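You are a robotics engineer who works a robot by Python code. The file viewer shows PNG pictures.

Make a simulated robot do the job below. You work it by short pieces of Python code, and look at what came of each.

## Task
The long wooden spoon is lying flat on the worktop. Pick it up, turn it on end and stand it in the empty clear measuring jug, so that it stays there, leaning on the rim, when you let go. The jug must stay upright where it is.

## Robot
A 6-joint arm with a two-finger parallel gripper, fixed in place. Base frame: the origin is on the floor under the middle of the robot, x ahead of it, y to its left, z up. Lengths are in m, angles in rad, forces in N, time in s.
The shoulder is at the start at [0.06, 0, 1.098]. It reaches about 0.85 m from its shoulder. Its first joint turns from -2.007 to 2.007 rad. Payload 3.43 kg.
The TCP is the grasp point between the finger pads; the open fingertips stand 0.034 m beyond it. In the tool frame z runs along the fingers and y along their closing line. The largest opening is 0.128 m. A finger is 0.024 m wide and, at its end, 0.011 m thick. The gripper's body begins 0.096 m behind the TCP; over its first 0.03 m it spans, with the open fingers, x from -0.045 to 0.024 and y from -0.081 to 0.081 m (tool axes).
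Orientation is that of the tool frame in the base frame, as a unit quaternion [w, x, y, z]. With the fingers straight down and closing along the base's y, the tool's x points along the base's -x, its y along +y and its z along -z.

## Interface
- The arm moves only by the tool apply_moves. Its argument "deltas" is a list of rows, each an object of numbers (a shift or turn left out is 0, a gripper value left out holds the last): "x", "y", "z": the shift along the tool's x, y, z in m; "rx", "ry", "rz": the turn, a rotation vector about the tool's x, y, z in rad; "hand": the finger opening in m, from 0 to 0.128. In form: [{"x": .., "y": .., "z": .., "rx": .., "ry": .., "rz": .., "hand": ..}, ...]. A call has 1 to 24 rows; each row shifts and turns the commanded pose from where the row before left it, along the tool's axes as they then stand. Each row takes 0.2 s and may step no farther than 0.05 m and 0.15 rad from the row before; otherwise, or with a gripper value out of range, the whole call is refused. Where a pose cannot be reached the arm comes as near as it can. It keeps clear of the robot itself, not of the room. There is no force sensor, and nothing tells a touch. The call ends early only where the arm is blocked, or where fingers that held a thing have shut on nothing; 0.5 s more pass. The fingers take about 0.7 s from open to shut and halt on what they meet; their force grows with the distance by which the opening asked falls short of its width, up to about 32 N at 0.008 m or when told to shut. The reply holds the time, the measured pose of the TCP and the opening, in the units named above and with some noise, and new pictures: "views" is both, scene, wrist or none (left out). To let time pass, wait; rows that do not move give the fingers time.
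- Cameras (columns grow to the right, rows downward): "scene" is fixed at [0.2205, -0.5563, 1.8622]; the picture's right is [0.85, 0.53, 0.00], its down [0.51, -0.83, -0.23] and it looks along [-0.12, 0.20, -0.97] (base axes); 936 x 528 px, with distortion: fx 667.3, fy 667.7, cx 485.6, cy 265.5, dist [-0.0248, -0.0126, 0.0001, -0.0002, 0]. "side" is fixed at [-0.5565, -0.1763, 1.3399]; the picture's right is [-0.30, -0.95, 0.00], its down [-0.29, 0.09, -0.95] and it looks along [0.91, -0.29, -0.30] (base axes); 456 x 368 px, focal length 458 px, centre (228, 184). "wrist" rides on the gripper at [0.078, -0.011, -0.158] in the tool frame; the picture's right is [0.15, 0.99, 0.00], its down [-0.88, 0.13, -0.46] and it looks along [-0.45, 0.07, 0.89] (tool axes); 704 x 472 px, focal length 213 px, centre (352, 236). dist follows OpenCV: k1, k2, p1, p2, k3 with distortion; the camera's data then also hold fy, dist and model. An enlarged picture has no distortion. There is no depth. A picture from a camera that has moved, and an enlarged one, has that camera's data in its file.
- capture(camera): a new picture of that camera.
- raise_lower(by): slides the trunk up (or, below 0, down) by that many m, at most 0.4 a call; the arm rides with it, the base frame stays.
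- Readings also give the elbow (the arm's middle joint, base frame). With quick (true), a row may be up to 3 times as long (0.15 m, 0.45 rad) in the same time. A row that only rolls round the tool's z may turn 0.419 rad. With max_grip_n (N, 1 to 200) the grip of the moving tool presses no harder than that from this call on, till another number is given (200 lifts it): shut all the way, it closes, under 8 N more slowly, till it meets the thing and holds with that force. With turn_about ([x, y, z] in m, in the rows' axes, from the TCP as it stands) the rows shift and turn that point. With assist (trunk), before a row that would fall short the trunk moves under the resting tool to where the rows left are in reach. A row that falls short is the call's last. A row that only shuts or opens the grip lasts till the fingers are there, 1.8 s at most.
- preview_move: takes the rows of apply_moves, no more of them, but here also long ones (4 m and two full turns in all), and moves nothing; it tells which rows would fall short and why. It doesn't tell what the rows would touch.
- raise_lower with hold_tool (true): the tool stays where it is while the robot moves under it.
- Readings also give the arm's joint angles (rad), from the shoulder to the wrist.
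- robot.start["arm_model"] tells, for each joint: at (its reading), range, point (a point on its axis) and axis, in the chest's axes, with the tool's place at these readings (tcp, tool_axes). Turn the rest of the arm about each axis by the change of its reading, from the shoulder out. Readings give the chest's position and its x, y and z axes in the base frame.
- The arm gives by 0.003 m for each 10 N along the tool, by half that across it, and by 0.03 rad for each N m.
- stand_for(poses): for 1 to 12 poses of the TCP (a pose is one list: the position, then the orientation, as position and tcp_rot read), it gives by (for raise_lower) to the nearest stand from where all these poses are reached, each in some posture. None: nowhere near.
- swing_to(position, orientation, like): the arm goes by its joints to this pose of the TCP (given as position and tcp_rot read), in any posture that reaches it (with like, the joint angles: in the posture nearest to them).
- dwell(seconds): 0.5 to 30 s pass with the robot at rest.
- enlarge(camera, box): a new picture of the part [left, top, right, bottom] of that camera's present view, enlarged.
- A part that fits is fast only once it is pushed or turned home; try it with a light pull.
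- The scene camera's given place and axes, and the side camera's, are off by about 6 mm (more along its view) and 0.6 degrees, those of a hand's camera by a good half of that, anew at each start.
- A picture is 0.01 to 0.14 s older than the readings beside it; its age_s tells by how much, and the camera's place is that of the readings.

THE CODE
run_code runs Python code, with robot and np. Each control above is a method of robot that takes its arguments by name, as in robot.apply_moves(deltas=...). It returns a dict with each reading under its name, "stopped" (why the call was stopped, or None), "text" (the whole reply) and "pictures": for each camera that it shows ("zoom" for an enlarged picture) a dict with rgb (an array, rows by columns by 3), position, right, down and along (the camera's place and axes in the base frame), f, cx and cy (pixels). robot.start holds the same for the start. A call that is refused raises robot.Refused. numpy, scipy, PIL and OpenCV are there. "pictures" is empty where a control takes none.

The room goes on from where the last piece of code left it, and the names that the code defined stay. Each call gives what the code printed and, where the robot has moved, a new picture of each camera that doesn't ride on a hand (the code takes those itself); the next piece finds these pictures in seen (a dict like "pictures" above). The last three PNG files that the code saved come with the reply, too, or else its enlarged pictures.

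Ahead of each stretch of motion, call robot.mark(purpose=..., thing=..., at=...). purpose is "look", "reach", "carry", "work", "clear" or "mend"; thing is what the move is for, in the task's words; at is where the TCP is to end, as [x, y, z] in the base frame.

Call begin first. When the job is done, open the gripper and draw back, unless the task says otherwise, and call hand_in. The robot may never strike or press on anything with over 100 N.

Request:
begin()

```text
The code runs in /workdir/runs/start0.
clock: 0.0
position: [-0.0667, -0.3681, 1.2283]
tcp_rot: [0.0, 0.0, 1.0, -0.001]
width: 0.1279
joint angles: [1.902, 0.23, 0.0, 1.121, 0.0, 1.791, -1.902]
elbow: [0.0286, -0.097, 1.3769]
trunk travel left (down, up): [-0.778, 0.212]
chest position: [0.0011, -0.0001, 1.0976]
chest axes: [[1.0, 0.0, 0.0], [0.0, 1.0, 0.0], [0.0, 0.0, 1.0]]
at 0 s; pictures: scene, side
```

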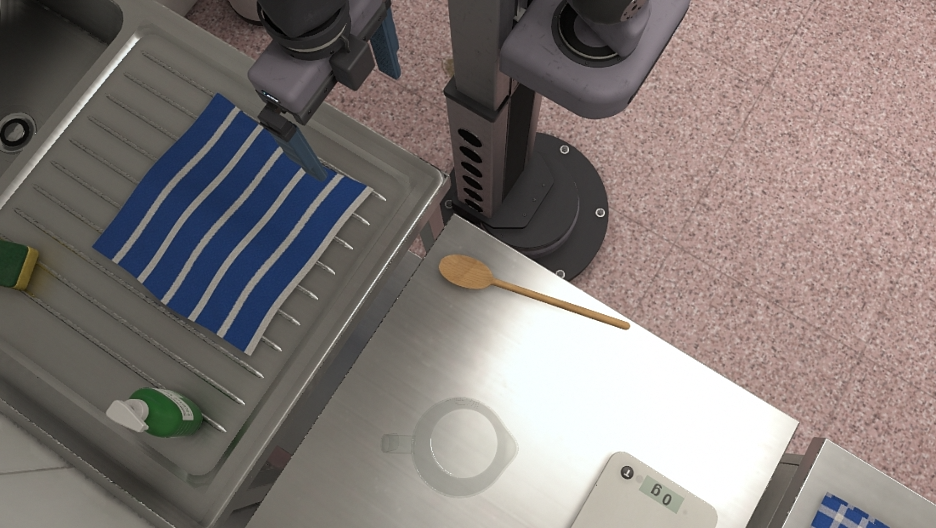

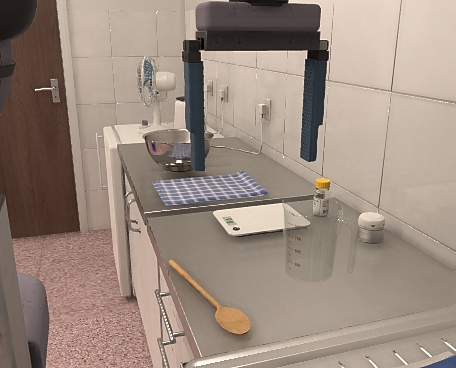

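```python
import json
for k,v in robot.start.items():
    if k not in('pictures',): print(k, v)
for k,v in robot.start['pictures'].items():
    print(k,{a:b for a,b in v.items() if a!='rgb'})
from PIL import Image
z1=robot.enlarge(camera='scene',box=[420,220,660,355])['pictures']['zoom']
z2=robot.enlarge(camera='scene',box=[360,380,560,510])['pictures']['zoom']
z3=robot.enlarge(camera='side',box=[150,230,290,350])['pictures']['zoom']
z4=robot.enlarge(camera='side',box=[260,180,390,300])['pictures']['zoom']
for i,z in enumerate([z1,z2,z3,z4]):
    print({a:b for a,b in z.items() if a!='rgb'}, z['rgb'].shape)
    Image.fromarray(z['rgb']).save(f'z{i+1}.png')
```

```text
stopped None
text clock: 0.0
position: [-0.0667, -0.3681, 1.2283]
tcp_rot: [0.0, 0.0, 1.0, -0.001]
width: 0.1279
joint angles: [1.902, 0.23, 0.0, 1.121, 0.0, 1.791, -1.902]
elbow: [0.0286, -0.097, 1.3769]
trunk travel left (down, up): [-0.778, 0.212]
chest position: [0.0011, -0.0001, 1.0976]
chest axes: [[1.0, 0.0, 0.0], [0.0, 1.0, 0.0], [0.0, 0.0, 1.0]]
clock 0.0
position [-0.0667, -0.3681, 1.2283]
tcp_rot [0.0, 0.0, 1.0, -0.001]
width 0.1279
joint angles [1.902, 0.23, 0.0, 1.121, 0.0, 1.791, -1.902]
elbow [0.0286, -0.097, 1.3769]
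trunk travel left (down, up) [-0.778, 0.212]
chest position [0.0011, -0.0001, 1.0976]
chest axes [[1.0, 0.0, 0.0], [0.0, 1.0, 0.0], [0.0, 0.0, 1.0]]
arm_model {'at': [1.90189, 0.22969, 0.0, 1.12085, 0.0, 1.79106, -1.90189], 'range': [[-1.95477, 1.95477], [-0.31416, 2.70526], [0.0, 0.0], [0.03491, 2.56563], [-2.86234, 2.86234], [-2.00713, 2.00713], [-3.00197, 3.00197]], 'point': [[0.06, 0.0, -0.1], [0.06, 0.0, 0.0], [0.0534, -0.0192, 0.0868], [0.0269, -0.0962, 0.2812], [-0.0013, -0.1784, 0.3366], [-0.0667, -0.3685, 0.3816], [-0.0667, -0.3685, 0.3116]], 'axis': [[0.0, 0.0, -1.0], [0.9457, -0.3251, 0.0], [0.0, 0.0, 0.0], [0.9457, -0.3251, 0.0], [-0.3172, -0.9228, 0.2185], [0.9457, -0.3251, -0.0001], [-0.0001, 0.0, -1.0]], 'slides': [False, False, False, False, False, False, False], 'tcp': [-0.0667, -0.3686, 0.1306], 'tool_axes': [[-1.0, 0.0, 0.0001], [0.0, 1.0, 0.0], [-0.0001, 0.0, -1.0]]}
scene {'position': array([ 0.2205, -0.5563,  1.8622]), 'right': array([0.8509, 0.5253, 0.    ]), 'down': array([ 0.5111, -0.8278, -0.2312]), 'along': array([-0.1215,  0.1967, -0.9729]), 'f': 667.3, 'cx': 485.6, 'cy': 265.5, 'fy': 667.7, 'dist': array([-0.0248, -0.0126,  0.0001, -0.0002,  0.    ]), 'model': 'radial', 'age_s': 0.095}
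wrist {'position': array([-0.1439, -0.3809,  1.3852]), 'right': array([-1.465e-01,  9.892e-01,  3.000e-04]), 'down': array([0.8805, 0.1302, 0.4558]), 'along': array([ 0.4509,  0.067 , -0.8901]), 'f': 212.8, 'cx': 352.0, 'cy': 236.0, 'age_s': 0.101}
side {'position': array([-0.5565, -0.1763,  1.3399]), 'right': array([-0.3032, -0.9529,  0.    ]), 'down': array([-0.2873,  0.0914, -0.9535]), 'along': array([ 0.9086, -0.2891, -0.3014]), 'f': 457.6, 'cx': 228.0, 'cy': 184.0, 'age_s': 0.098}
{'position': array([ 0.2205, -0.5563,  1.8622]), 'right': array([0.8509, 0.5253, 0.    ]), 'down': array([ 0.5111, -0.8278, -0.2312]), 'along': array([-0.1215,  0.1967, -0.9729]), 'f': 2594.4, 'cx': 255.5, 'cy': 177.1, 'age_s': 0.095} (526, 936, 3)
{'position': array([ 0.2205, -0.5563,  1.8622]), 'right': array([0.8509, 0.5253, 0.    ]), 'down': array([ 0.5111, -0.8278, -0.2312]), 'along': array([-0.1215,  0.1967, -0.9729]), 'f': 2678.7, 'cx': 571.0, 'cy': -459.8, 'age_s': 0.095} (526, 936, 3)
{'position': array([-0.5565, -0.1763,  1.3399]), 'right': array([-0.3032, -0.9529,  0.    ]), 'down': array([-0.2873,  0.0914, -0.9535]), 'along': array([ 0.9086, -0.2891, -0.3014]), 'f': 1403.3, 'cx': 252.5, 'cy': -141.1, 'age_s': 0.098} (368, 456, 3)
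{'position': array([-0.5565, -0.1763,  1.3399]), 'right': array([-0.3032, -0.9529,  0.    ]), 'down': array([-0.2873,  0.0914, -0.9535]), 'along': array([ 0.9086, -0.2891, -0.3014]), 'f': 1403.3, 'cx': -69.5, 'cy': 12.3, 'age_s': 0.098} (368, 456, 3)
at 0 s; pictures: z2.png, z3.png, z4.png
```

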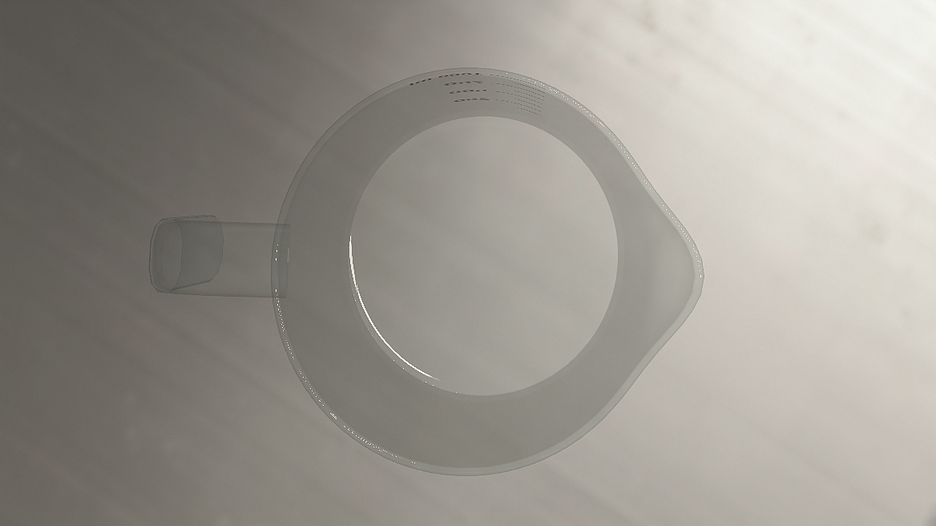

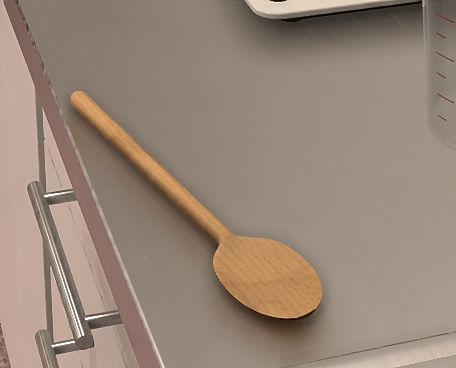

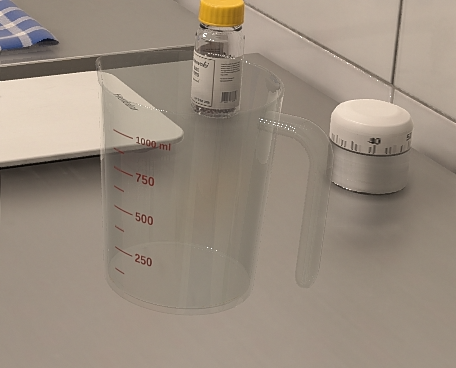

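View /workdir/runs/start0/z1.png

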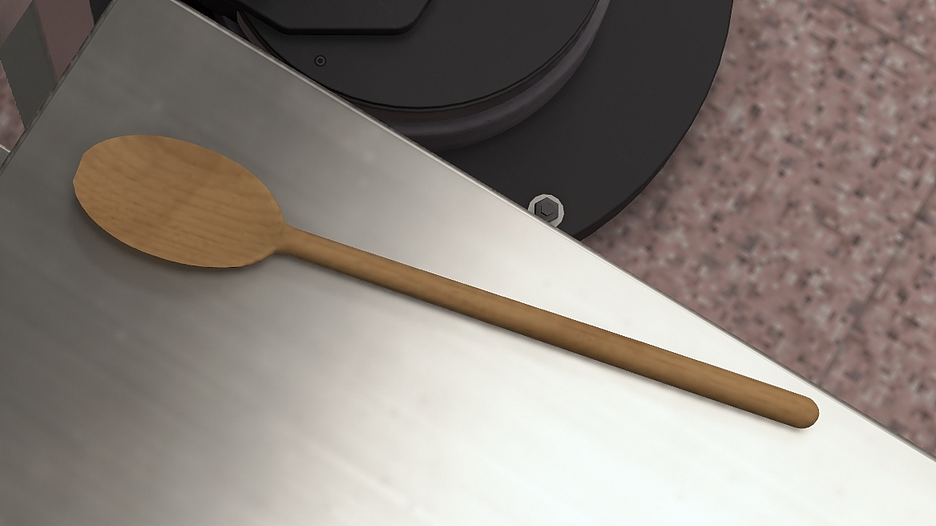

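```python
w=robot.capture(camera='wrist')['pictures']['wrist']
Image.fromarray(w['rgb']).resize((1408,944),Image.LANCZOS).save('w0.png')
s=robot.capture(camera='side')['pictures']['side']
Image.fromarray(s['rgb']).resize((1368,1104),Image.LANCZOS).save('s0.png')
```

```text
at 0 s; pictures: w0.png, s0.png
```

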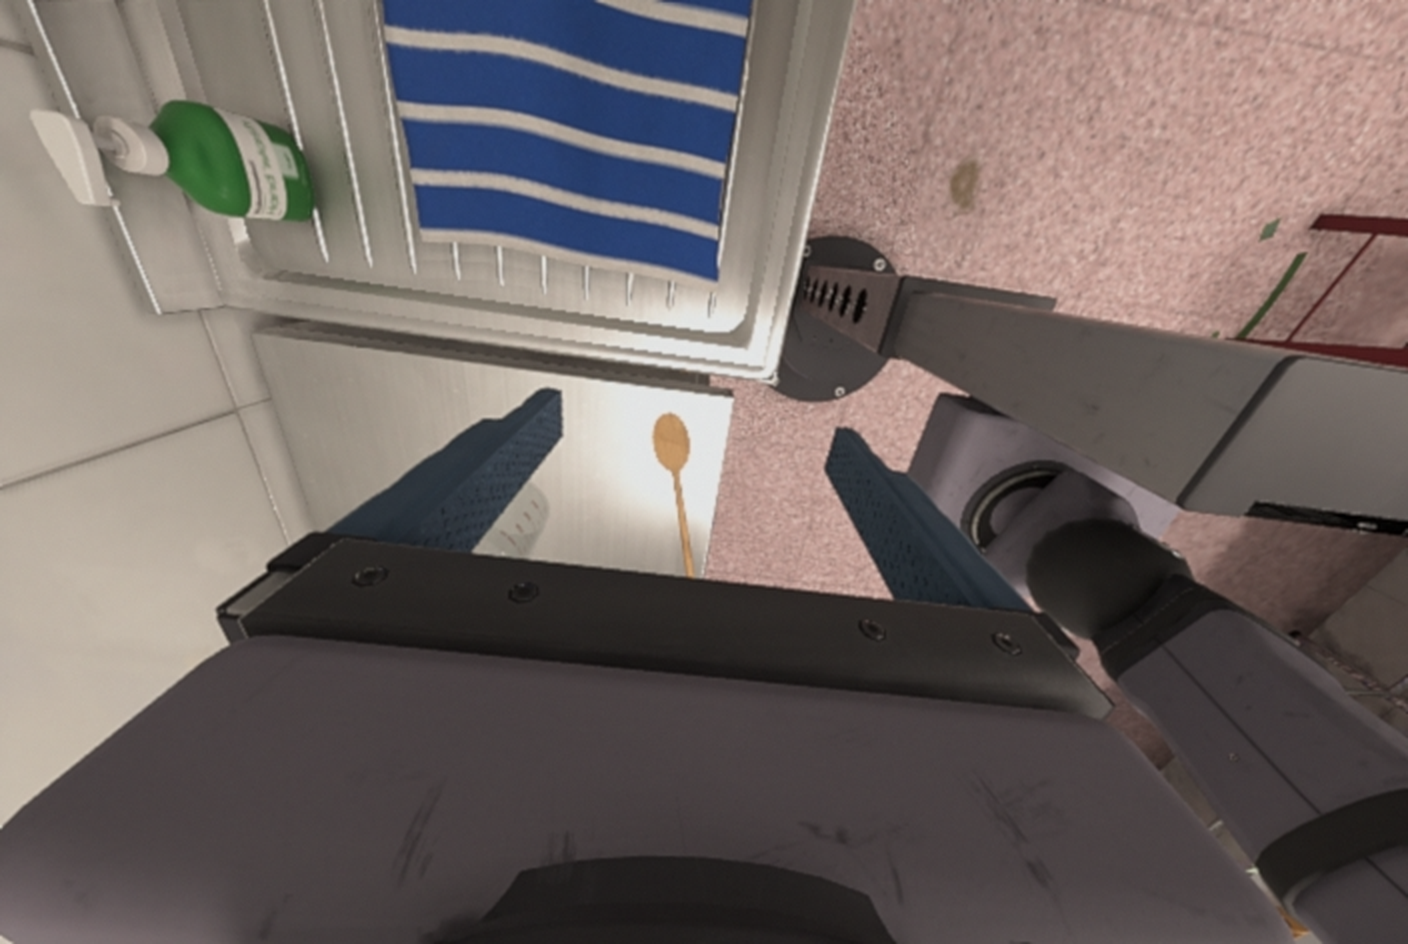

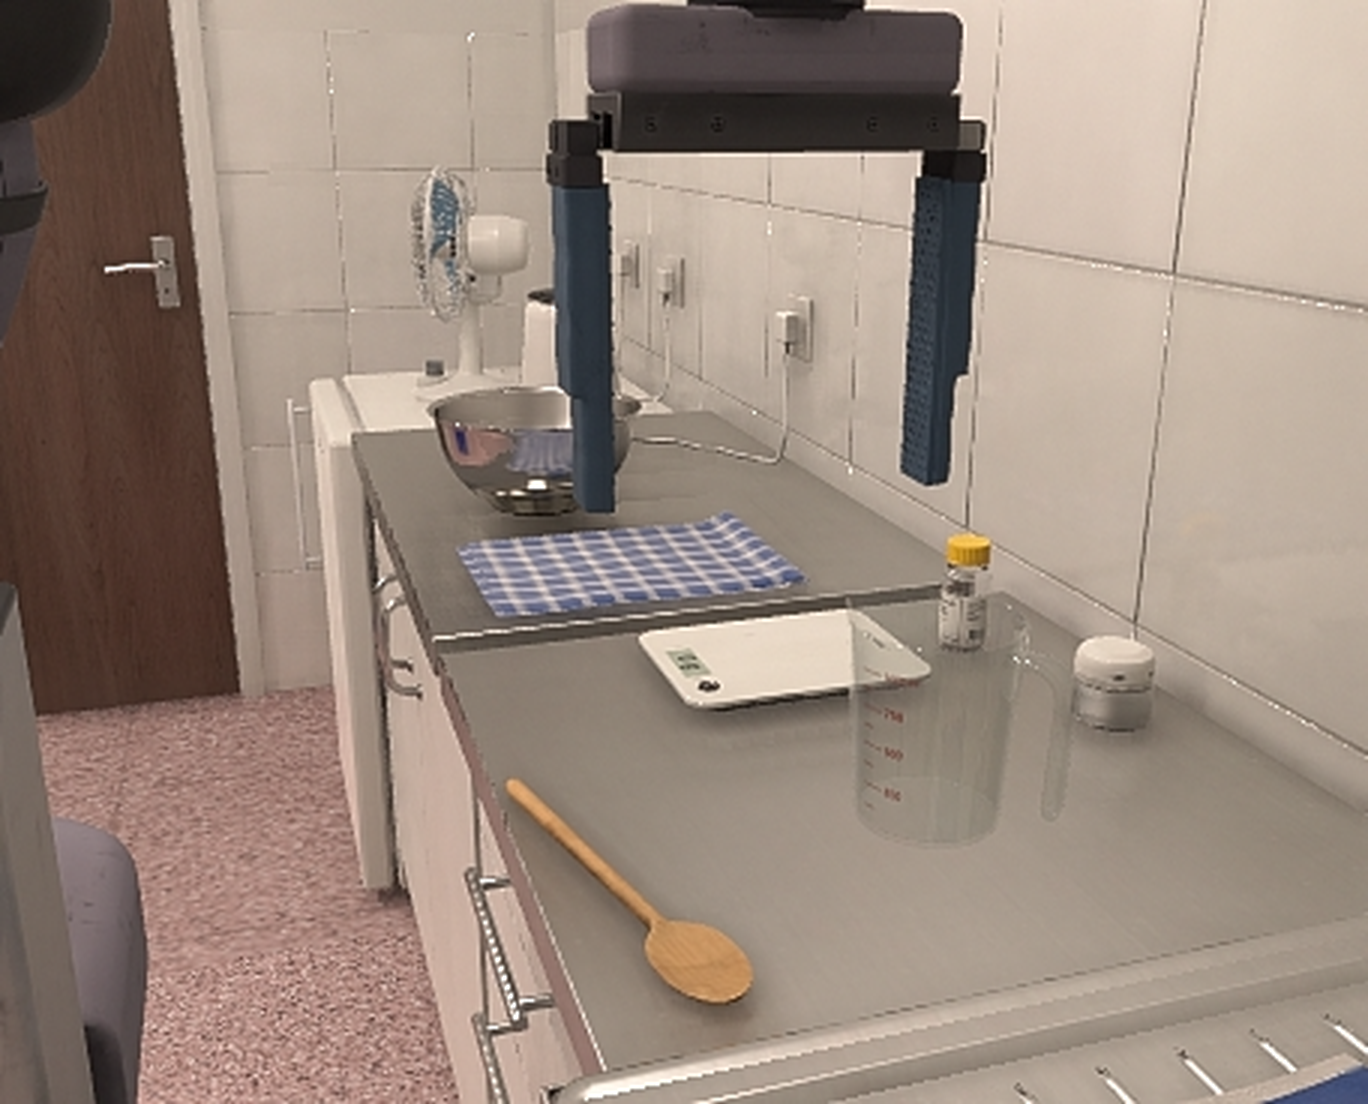

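```python
import cv2
def ray(c,u,v):
    if 'dist' in c:
        K=np.array([[c['f'],0,c['cx']],[0,c['fy'],c['cy']],[0,0,1]])
        x,y=cv2.undistortPoints(np.array([[[u,v]]],float),K,np.array(c['dist'],float))[0,0]
    else:
        x=(u-c['cx'])/c['f']; y=(v-c['cy'])/c['f']
    d=np.array(c['right'])*x+np.array(c['down'])*y+np.array(c['along'])
    return np.array(c['position'],float), d/np.linalg.norm(d)
def tri(*rs):
    A=np.zeros((3,3));b=np.zeros(3)
    for o,d in rs:
        M=np.eye(3)-np.outer(d,d);A+=M;b+=M@o
    p=np.linalg.solve(A,b)
    return p,[round(float(np.linalg.norm(np.cross(p-o,d))),4) for o,d in rs]
def onz(c,u,v,z):
    o,d=ray(c,u,v);return o+d*(z-o[2])/d[2]
def proj(c,p):
    p=np.atleast_2d(p)-np.array(c['position'])
    x=p@np.array(c['right']);y=p@np.array(c['down']);z=p@np.array(c['along'])
    x=x/z;y=y/z
    if 'dist' in c:
        k1,k2,p1,p2,k3=c['dist'];r=x*x+y*y;s=1+k1*r+k2*r*r
        x,y=x*s+2*p1*x*y+p2*(r+2*x*x),y*s+p1*(r+2*y*y)+2*p2*x*y
    return np.stack([c['cx']+c['f']*x,c['cy']+c.get('fy',c['f'])*y],1)
np.set_printoptions(precision=4,suppress=True)
print('end',tri(ray(z1,803,411),ray(z3,79,99)))
print('neck',tri(ray(z1,283,238),ray(z3,226,239),ray(w,675/2,472/2)))
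print('tip',tri(ray(z1,76,172),ray(z3,303,316),ray(w,668/2,413/2)))
sc=robot.start['pictures']['scene']
print('table corner right front',tri(ray(sc,798,421),ray(s,443/3,655/3)))
print('table corner left front',tri(ray(sc,455,213),ray(w,733/2,395/2)))
print('scale button',tri(ray(sc,627,472),ray(s,709/3,686/3)))
print('jug bottom',tri(ray(z2,484,256),ray(z4,179,275)))
print('spout',tri(ray(z2,703,272),ray(z4,97,57)))
print('handle low',tri(ray(z2,195,250),ray(z4,305,287)))
```

```text
end (array([ 0.3227, -0.328 ,  0.8849]), [0.0008, 0.0008])
neck (array([ 0.1184, -0.3768,  0.8862]), [0.0034, 0.0023, 0.0055])
tip (array([ 0.0373, -0.3955,  0.8864]), [0.0021, 0.0024, 0.0044])
table corner right front (array([ 0.6028, -0.3175,  0.8803]), [0.0005, 0.0005])
table corner left front (array([ 0.0091, -0.3147,  0.8641]), [0.007, 0.007])
scale button (array([ 0.4217, -0.5089,  0.8989]), [0.0, 0.0])
jug bottom (array([ 0.2083, -0.5963,  0.8819]), [0.0007, 0.0007])
spout (array([ 0.2694, -0.5587,  1.0225]), [0.0005, 0.0005])
handle low (array([ 0.1245, -0.6431,  0.9086]), [0.0024, 0.0024])
at 0 s; pictures: none, as the robot has not moved
```

```python
from scipy.optimize import least_squares
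def fitc(P):
    P=np.array(P)[:,:2]
    r=least_squares(lambda q:np.linalg.norm(P-q[:2],axis=1)-q[2],[*P.mean(0),0.05]);return r.x,np.abs(r.fun).max()
rimpx=[(271,268),(468,68),(475,476),(329,130),(333,418),(600,423),(585,105)]
botpx=[(349,250),(484,116),(618,256),(484,395),(388,157),(578,355)]
for z in (1.015,1.02,1.025): print(z,fitc([onz(z2,*p,z) for p in rimpx]))
print(fitc([onz(z2,*p,0.882) for p in botpx]))
def circ(c,r,z,n=72):
    t=np.linspace(0,2*np.pi,n);return np.stack([c[0]+r*np.cos(t),c[1]+r*np.sin(t),np.full(n,z)],1)
def overlay(c,sets,name,sc_=2):
    im=cv2.resize(c['rgb'],None,fx=sc_,fy=sc_,interpolation=cv2.INTER_CUBIC).copy()
    for P,col in sets:
        for u,v in proj(c,P): cv2.circle(im,(int(round((u+.5)*sc_)),int(round((v+.5)*sc_))),1,col,-1)
    Image.fromarray(im).save(name)
a,_=fitc([onz(z2,*p,1.022) for p in rimpx]); b,_=fitc([onz(z2,*p,0.882) for p in botpx])
overlay(z4,[(circ(a,a[2],1.022),(255,0,0)),(circ(b,b[2],0.882),(0,0,255))],'o1.png',3)
# spoon dims
for p in [(76,172),(283,238),(819,417),(560,304),(550,335),(193,143),(160,262)]:
    print(p,onz(z1,*p,0.885))
z5=robot.enlarge(camera='side',box=[170,100,340,200])['pictures']['zoom']
tcp=np.array(robot.start['position'])
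pts=[tcp+[dx,sy*(0.064+t),-0.034] for dx in(-.012,.012) for sy in(-1,1) for t in (0,0.011)]
overlay(z5,[(np.array(pts),(255,0,0))],'o2.png',3)
z6=robot.enlarge(camera='side',box=[200,290,270,346])['pictures']['zoom']
Image.fromarray(z6['rgb']).resize((912,736),Image.LANCZOS).save('z6.png')
```

```text
1.015 (array([ 0.2083, -0.5957,  0.0601]), np.float64(0.0004314819386550886))
1.02 (array([ 0.2084, -0.5955,  0.0598]), np.float64(0.00042893542107800414))
1.025 (array([ 0.2084, -0.5952,  0.0594]), np.float64(0.00042638890338457525))
(array([ 0.2081, -0.5952,  0.0477]), np.float64(0.00015742258230803247))
(76, 172) [ 0.0382 -0.3935  0.885 ]
(283, 238) [ 0.1201 -0.3737  0.885 ]
(819, 417) [ 0.3292 -0.3261  0.885 ]
(560, 304) [ 0.2238 -0.34    0.885 ]
(550, 335) [ 0.2266 -0.3524  0.885 ]
(193, 143) [ 0.0707 -0.3599  0.885 ]
(160, 262) [ 0.0849 -0.4065  0.885 ]
at 0 s; pictures: o1.png, o2.png, z6.png
```

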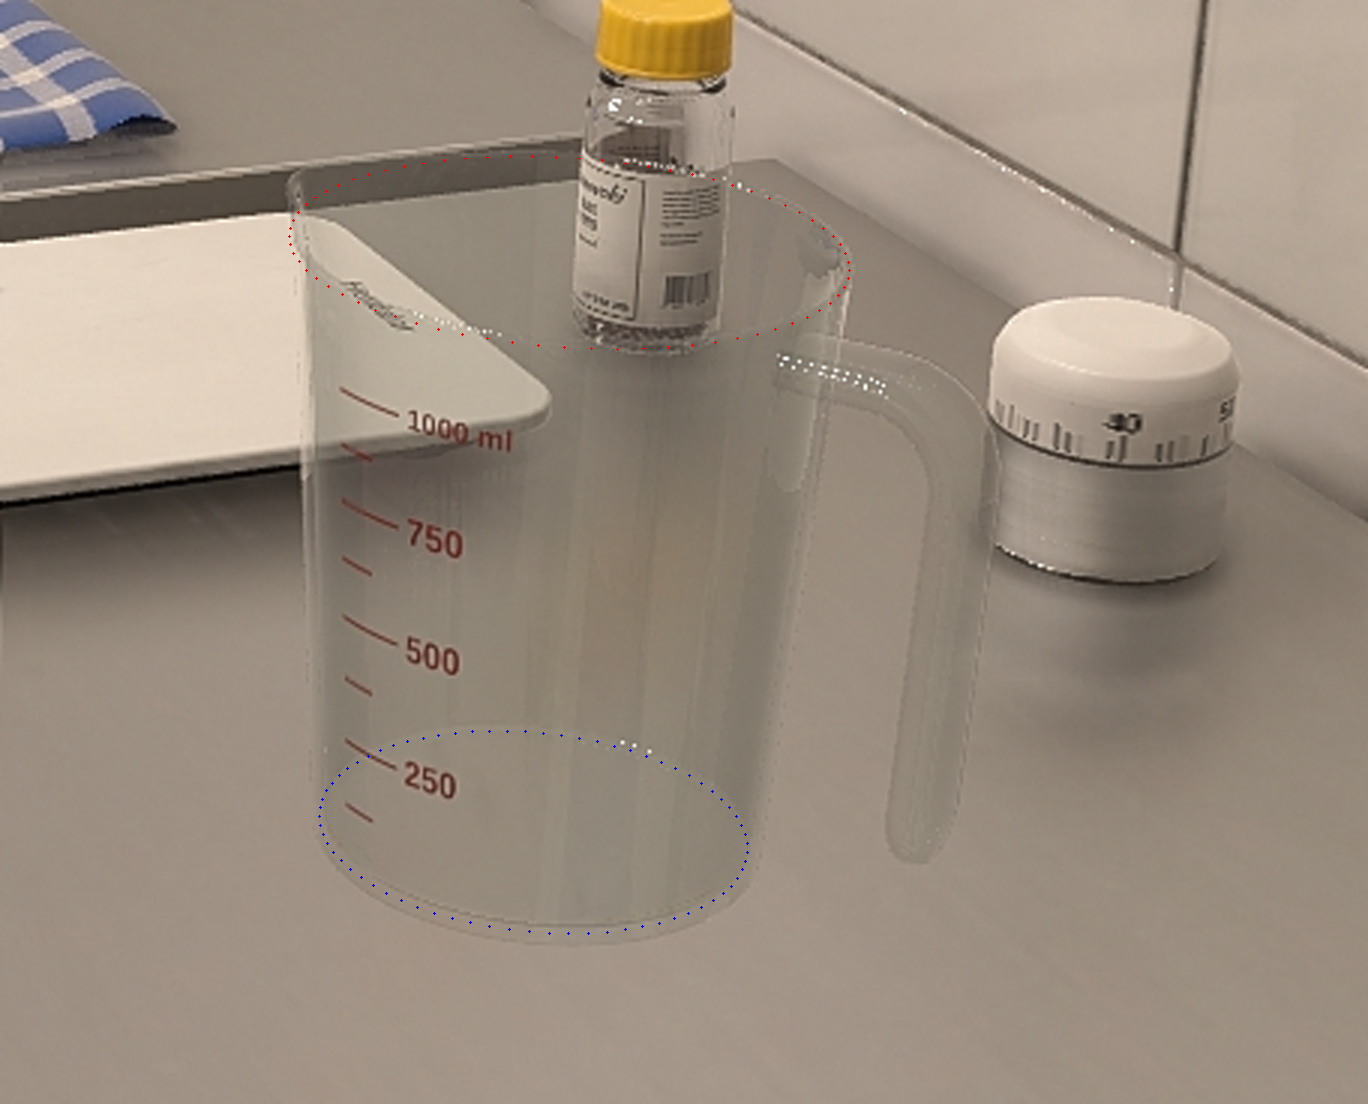

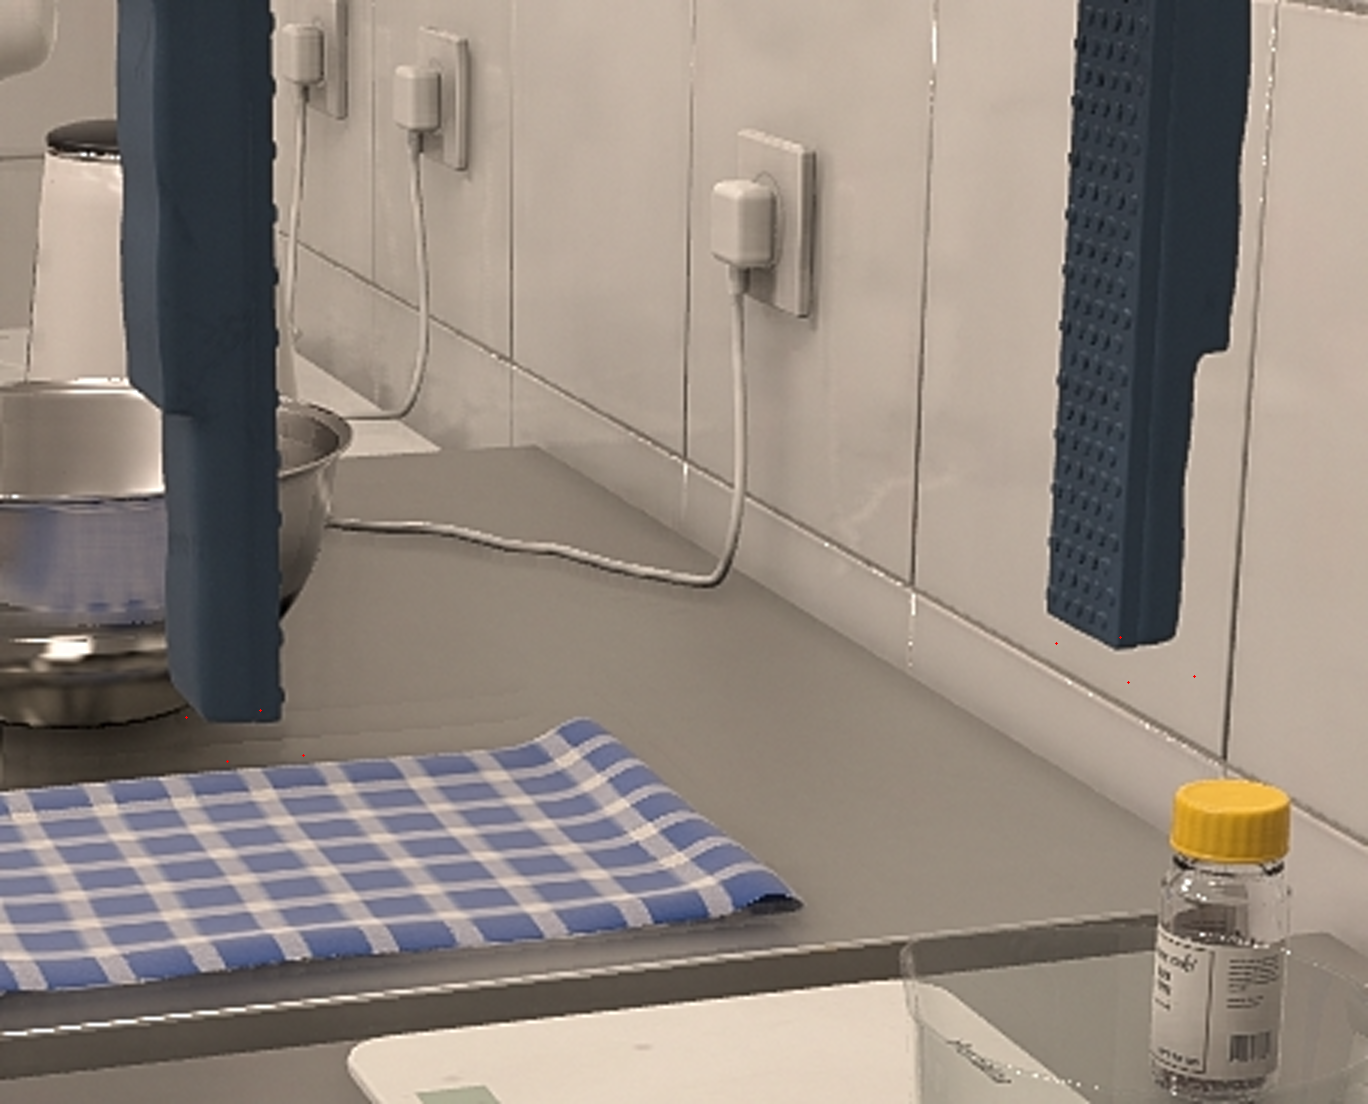

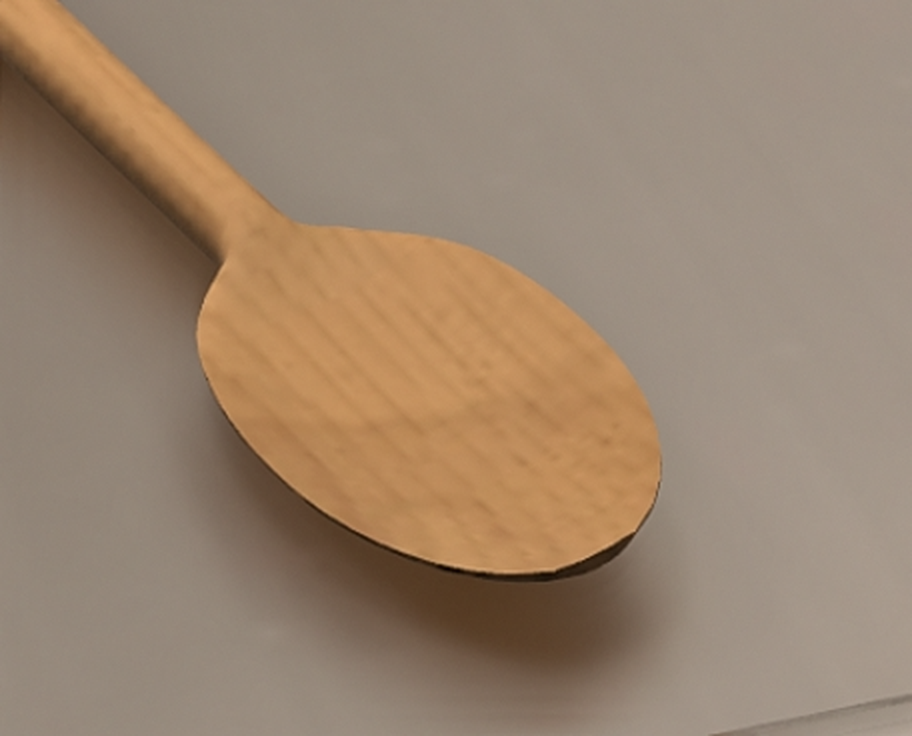

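```python
z7=robot.enlarge(camera='scene',box=[230,50,470,190])['pictures']['zoom']
overlay(z7,[(np.array(pts),(255,0,0))],'o1.png',1.5)
z8=robot.enlarge(camera='wrist',box=[255,170,445,297])['pictures']['zoom']
overlay(z8,[(np.array(pts),(255,0,0))],'o2.png',2)
print({a:b for a,b in z8.items() if a!='rgb'},z8['rgb'].shape)
print(np.array(pts)); print(proj(z7,pts)*1.5); print(proj(z8,pts)*2); print(proj(z5,pts)*3)
```

```text
{'position': array([-0.1439, -0.3809,  1.3852]), 'right': array([-0.1465,  0.9892,  0.0003]), 'down': array([0.8805, 0.1302, 0.4558]), 'along': array([ 0.4509,  0.067 , -0.8901]), 'f': 788.5, 'cx': 359.4, 'cy': 245.3, 'age_s': 0.101} (472, 704, 3)
[[-0.0787 -0.4321  1.1943]
 [-0.0787 -0.4431  1.1943]
 [-0.0787 -0.3041  1.1943]
 [-0.0787 -0.2931  1.1943]
 [-0.0547 -0.4321  1.1943]
 [-0.0547 -0.4431  1.1943]
 [-0.0547 -0.3041  1.1943]
 [-0.0547 -0.2931  1.1943]]
[[471.4621 678.857 ]
 [438.0892 725.0565]
 [845.3698 161.2405]
 [876.312  118.406 ]
 [574.7363 741.1574]
 [541.5422 787.7389]
 [946.5837 219.3409]
 [977.3507 176.1654]]
[[ 233.708   198.6094]
 [ 143.946   185.9332]
 [1230.6352  339.3956]
 [1312.4204  350.9453]
 [ 232.2796  375.1126]
 [ 147.2285  363.7339]
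 [1179.1521  501.7909]
 [1257.0159  512.208 ]]
[[1126.5091  680.0088]
 [1192.2607  674.1736]
 [ 301.6943  753.2081]
 [ 225.2461  759.9926]
 [1054.7336  641.2882]
 [1118.3957  635.887 ]
 [ 258.4791  708.8444]
 [ 184.8976  715.0872]]
at 0 s; pictures: o1.png, o2.png
```

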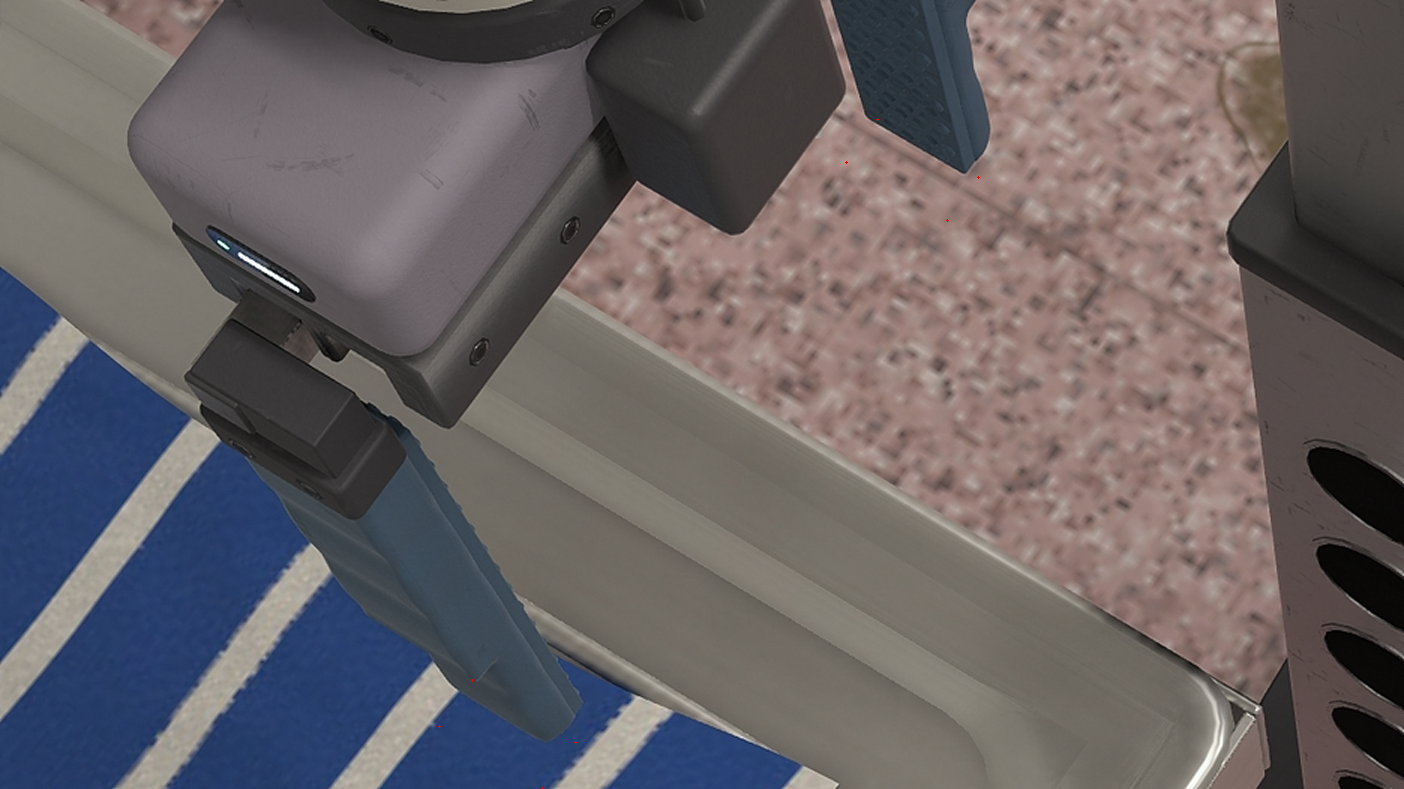

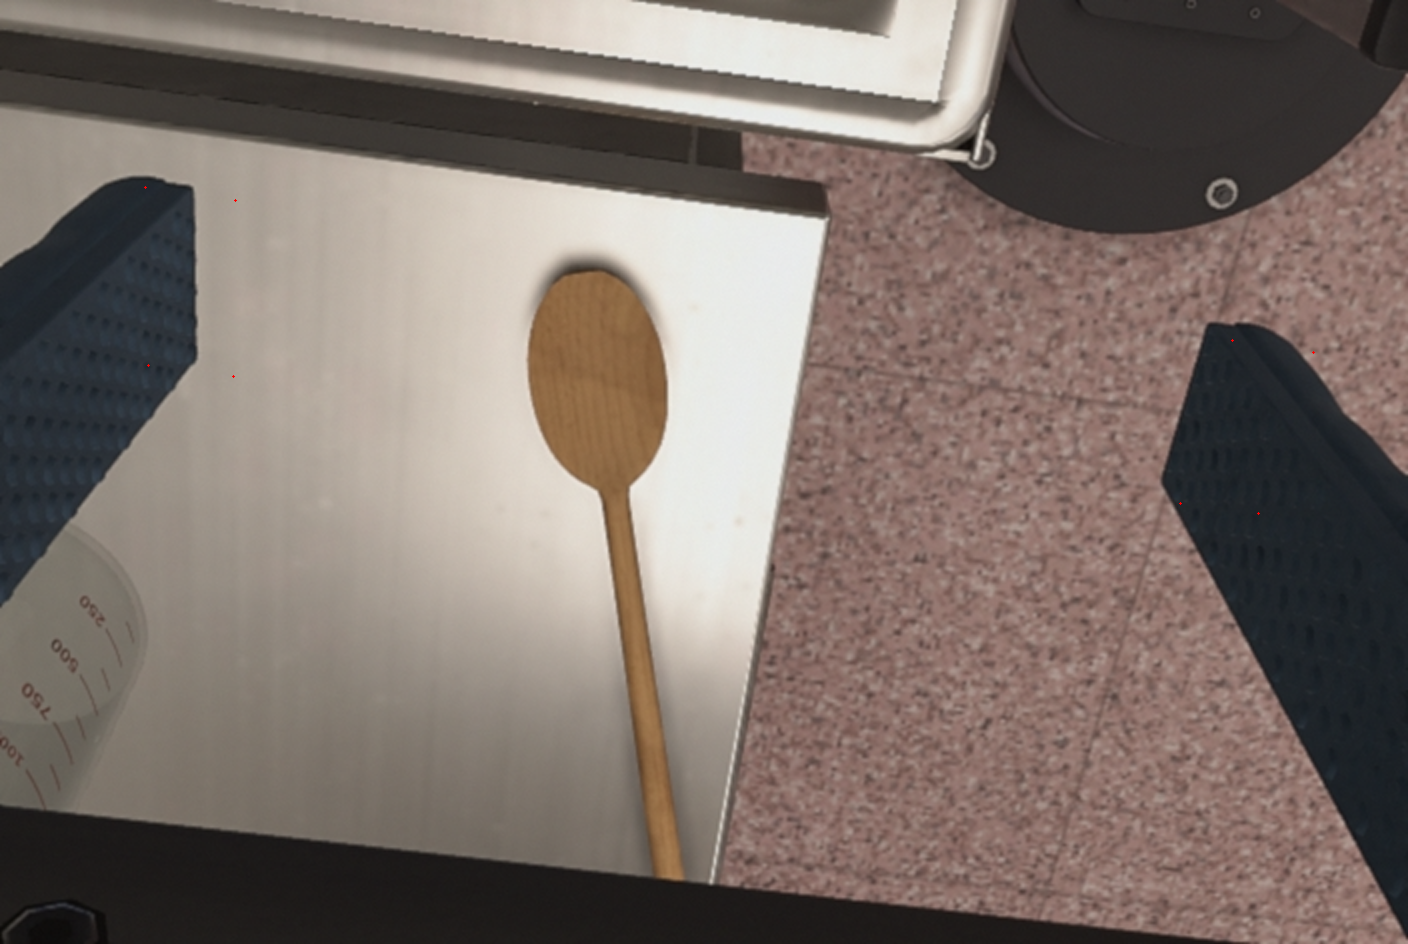

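```python
def zoom(cam,cx,cy,wd):
    W,H={'scene':(936,528),'side':(456,368),'wrist':(704,472)}[cam]
    h=wd*H/W
    l=min(max(cx-wd/2,0),W-wd);t=min(max(cy-h/2,0),H-h)
    return robot.enlarge(camera=cam,box=[int(l),int(t),int(l+wd),int(t+h)])['pictures']['zoom']
def show(c,name,k=1):
    Image.fromarray(cv2.resize(c['rgb'],None,fx=k,fy=k,interpolation=cv2.INTER_CUBIC)).save(name)
z9=zoom('scene',720,460,240);show(z9,'a.png',1.5)
z10=zoom('side',195,220,110);show(z10,'b.png',3)
z11=zoom('scene',480,215,300);show(z11,'c.png',1.5)
z12=zoom('wrist',380,150,190)
```

```text
at 0 s; pictures: a.png, b.png, c.png
```

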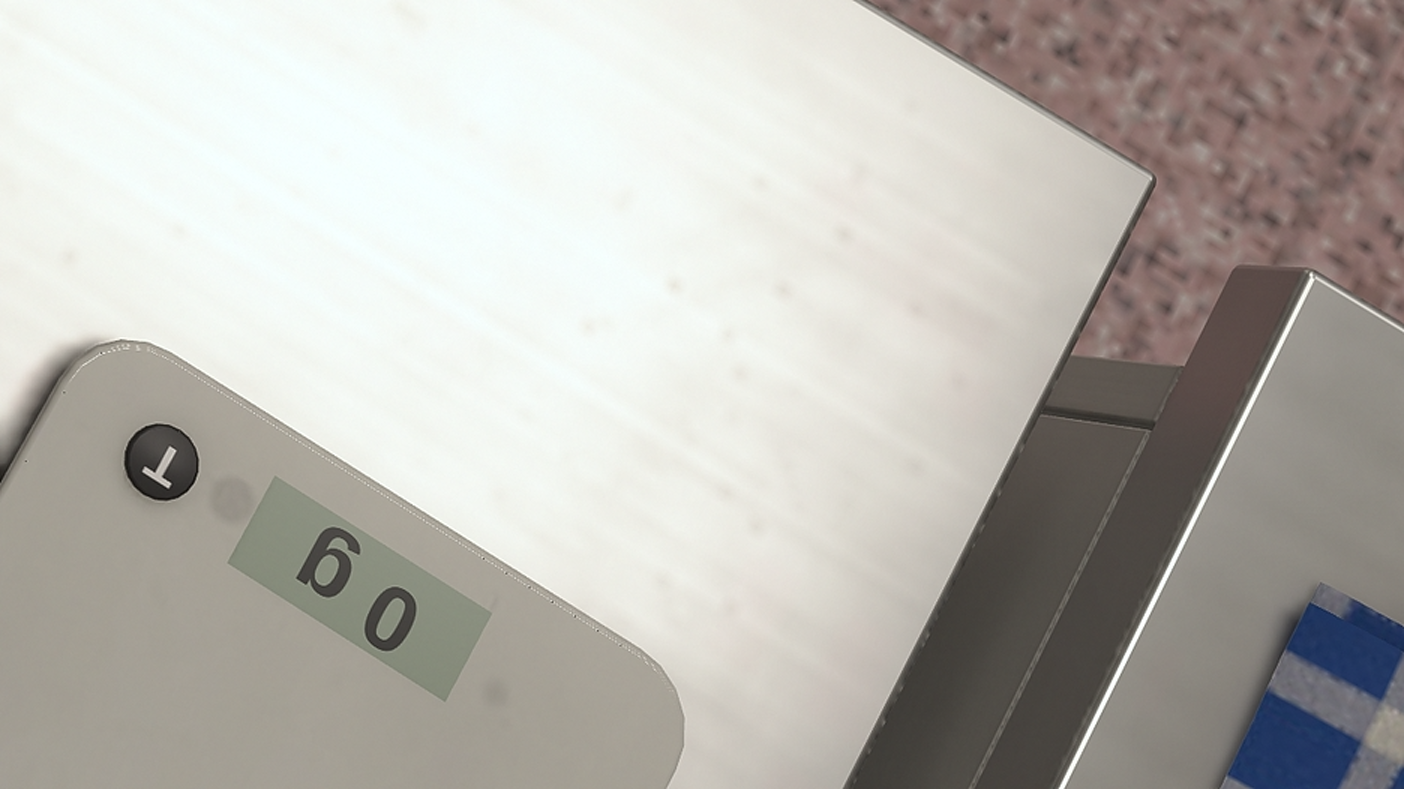

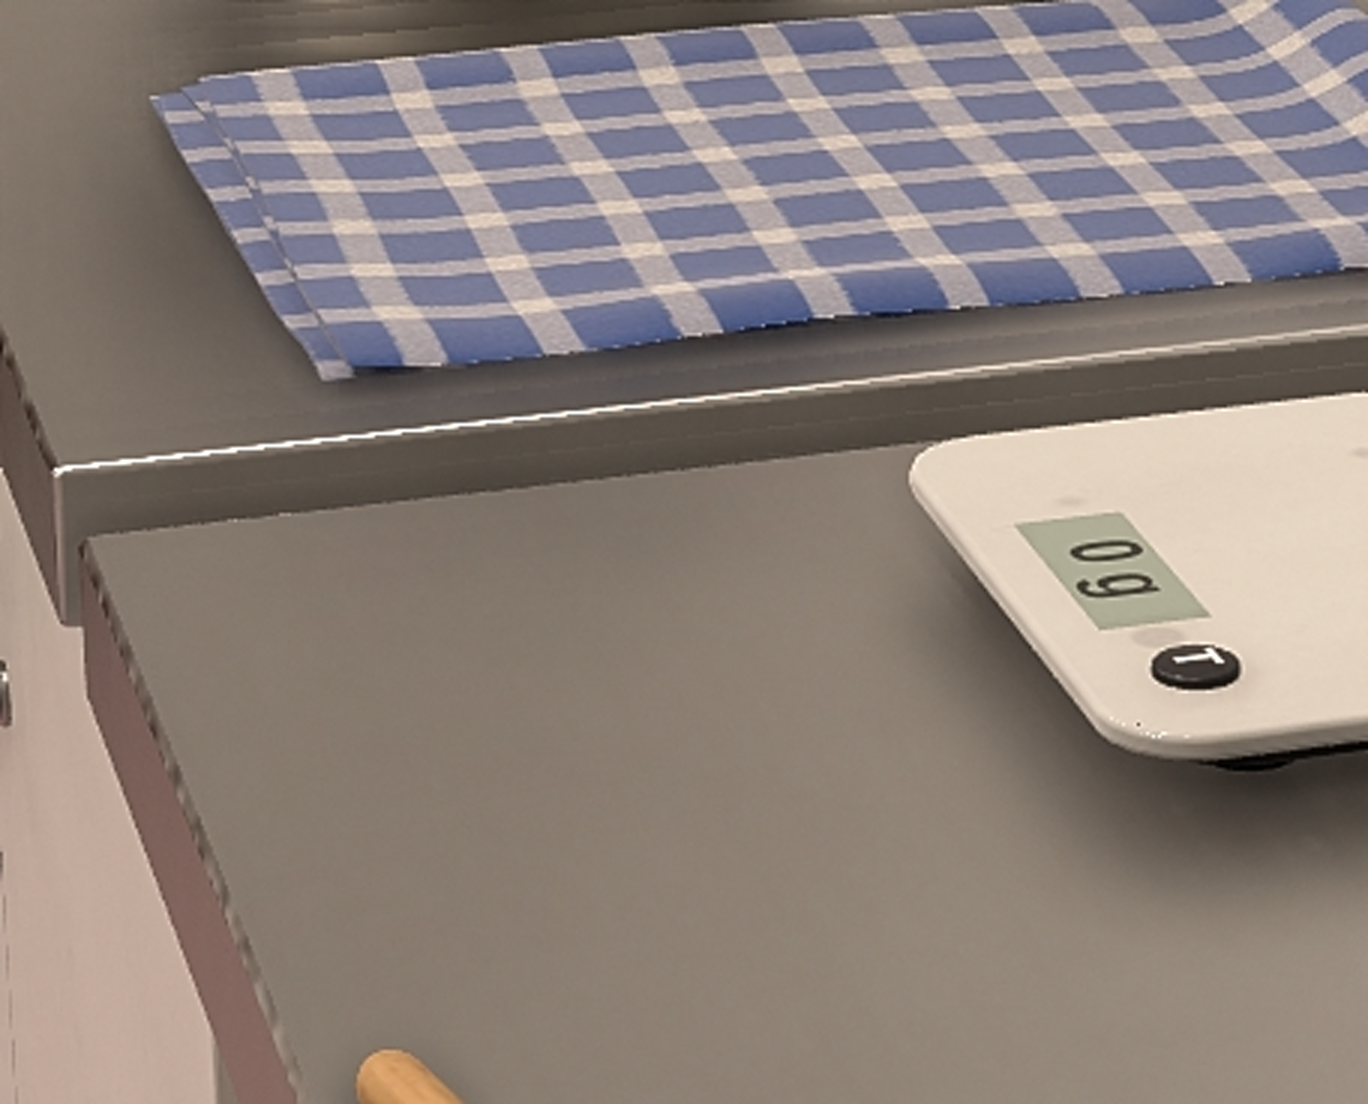

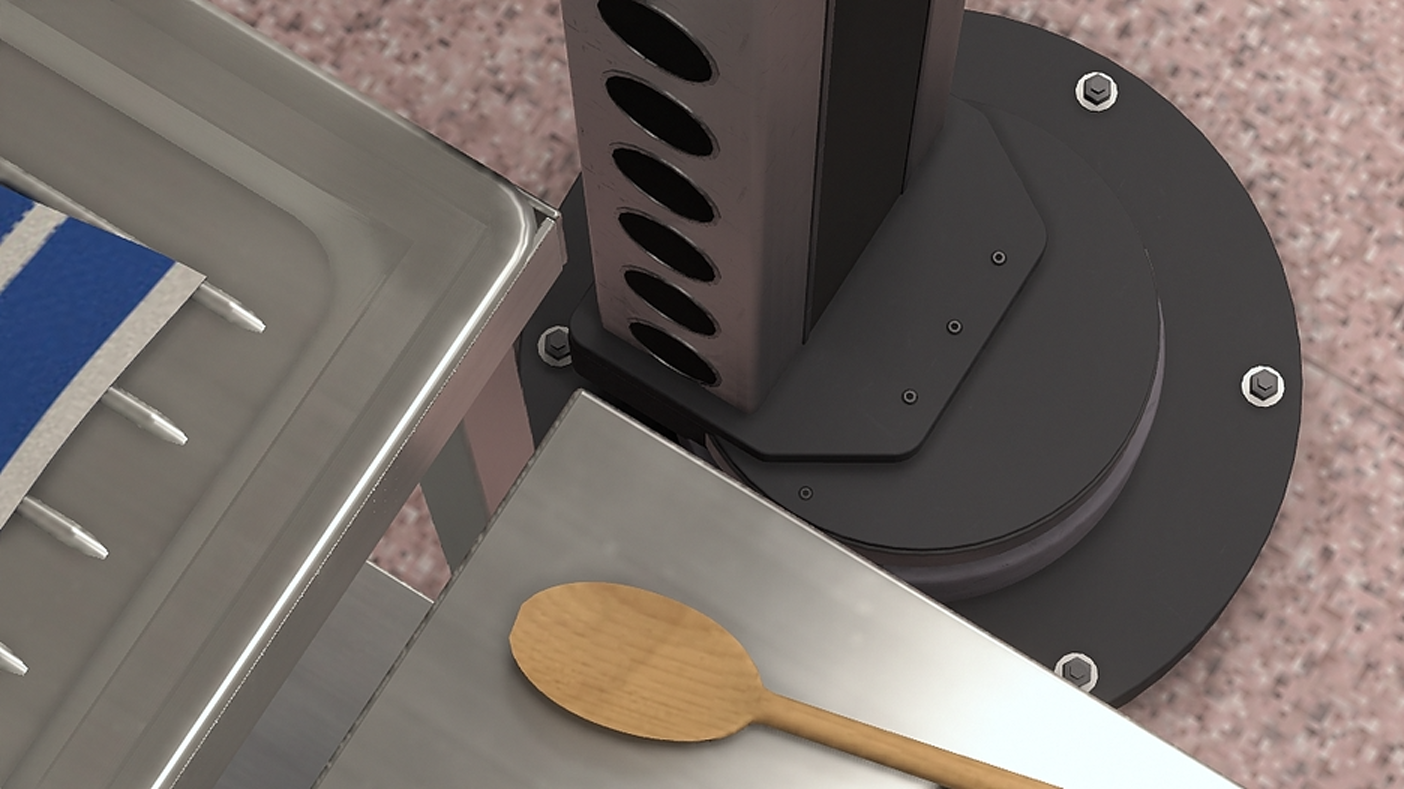

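```python
show(z12,'d.png',2); show(z1,'e.png',1.5); show(z3,'f.png',3)
```

```text
at 0 s; pictures: d.png, e.png, f.png
```

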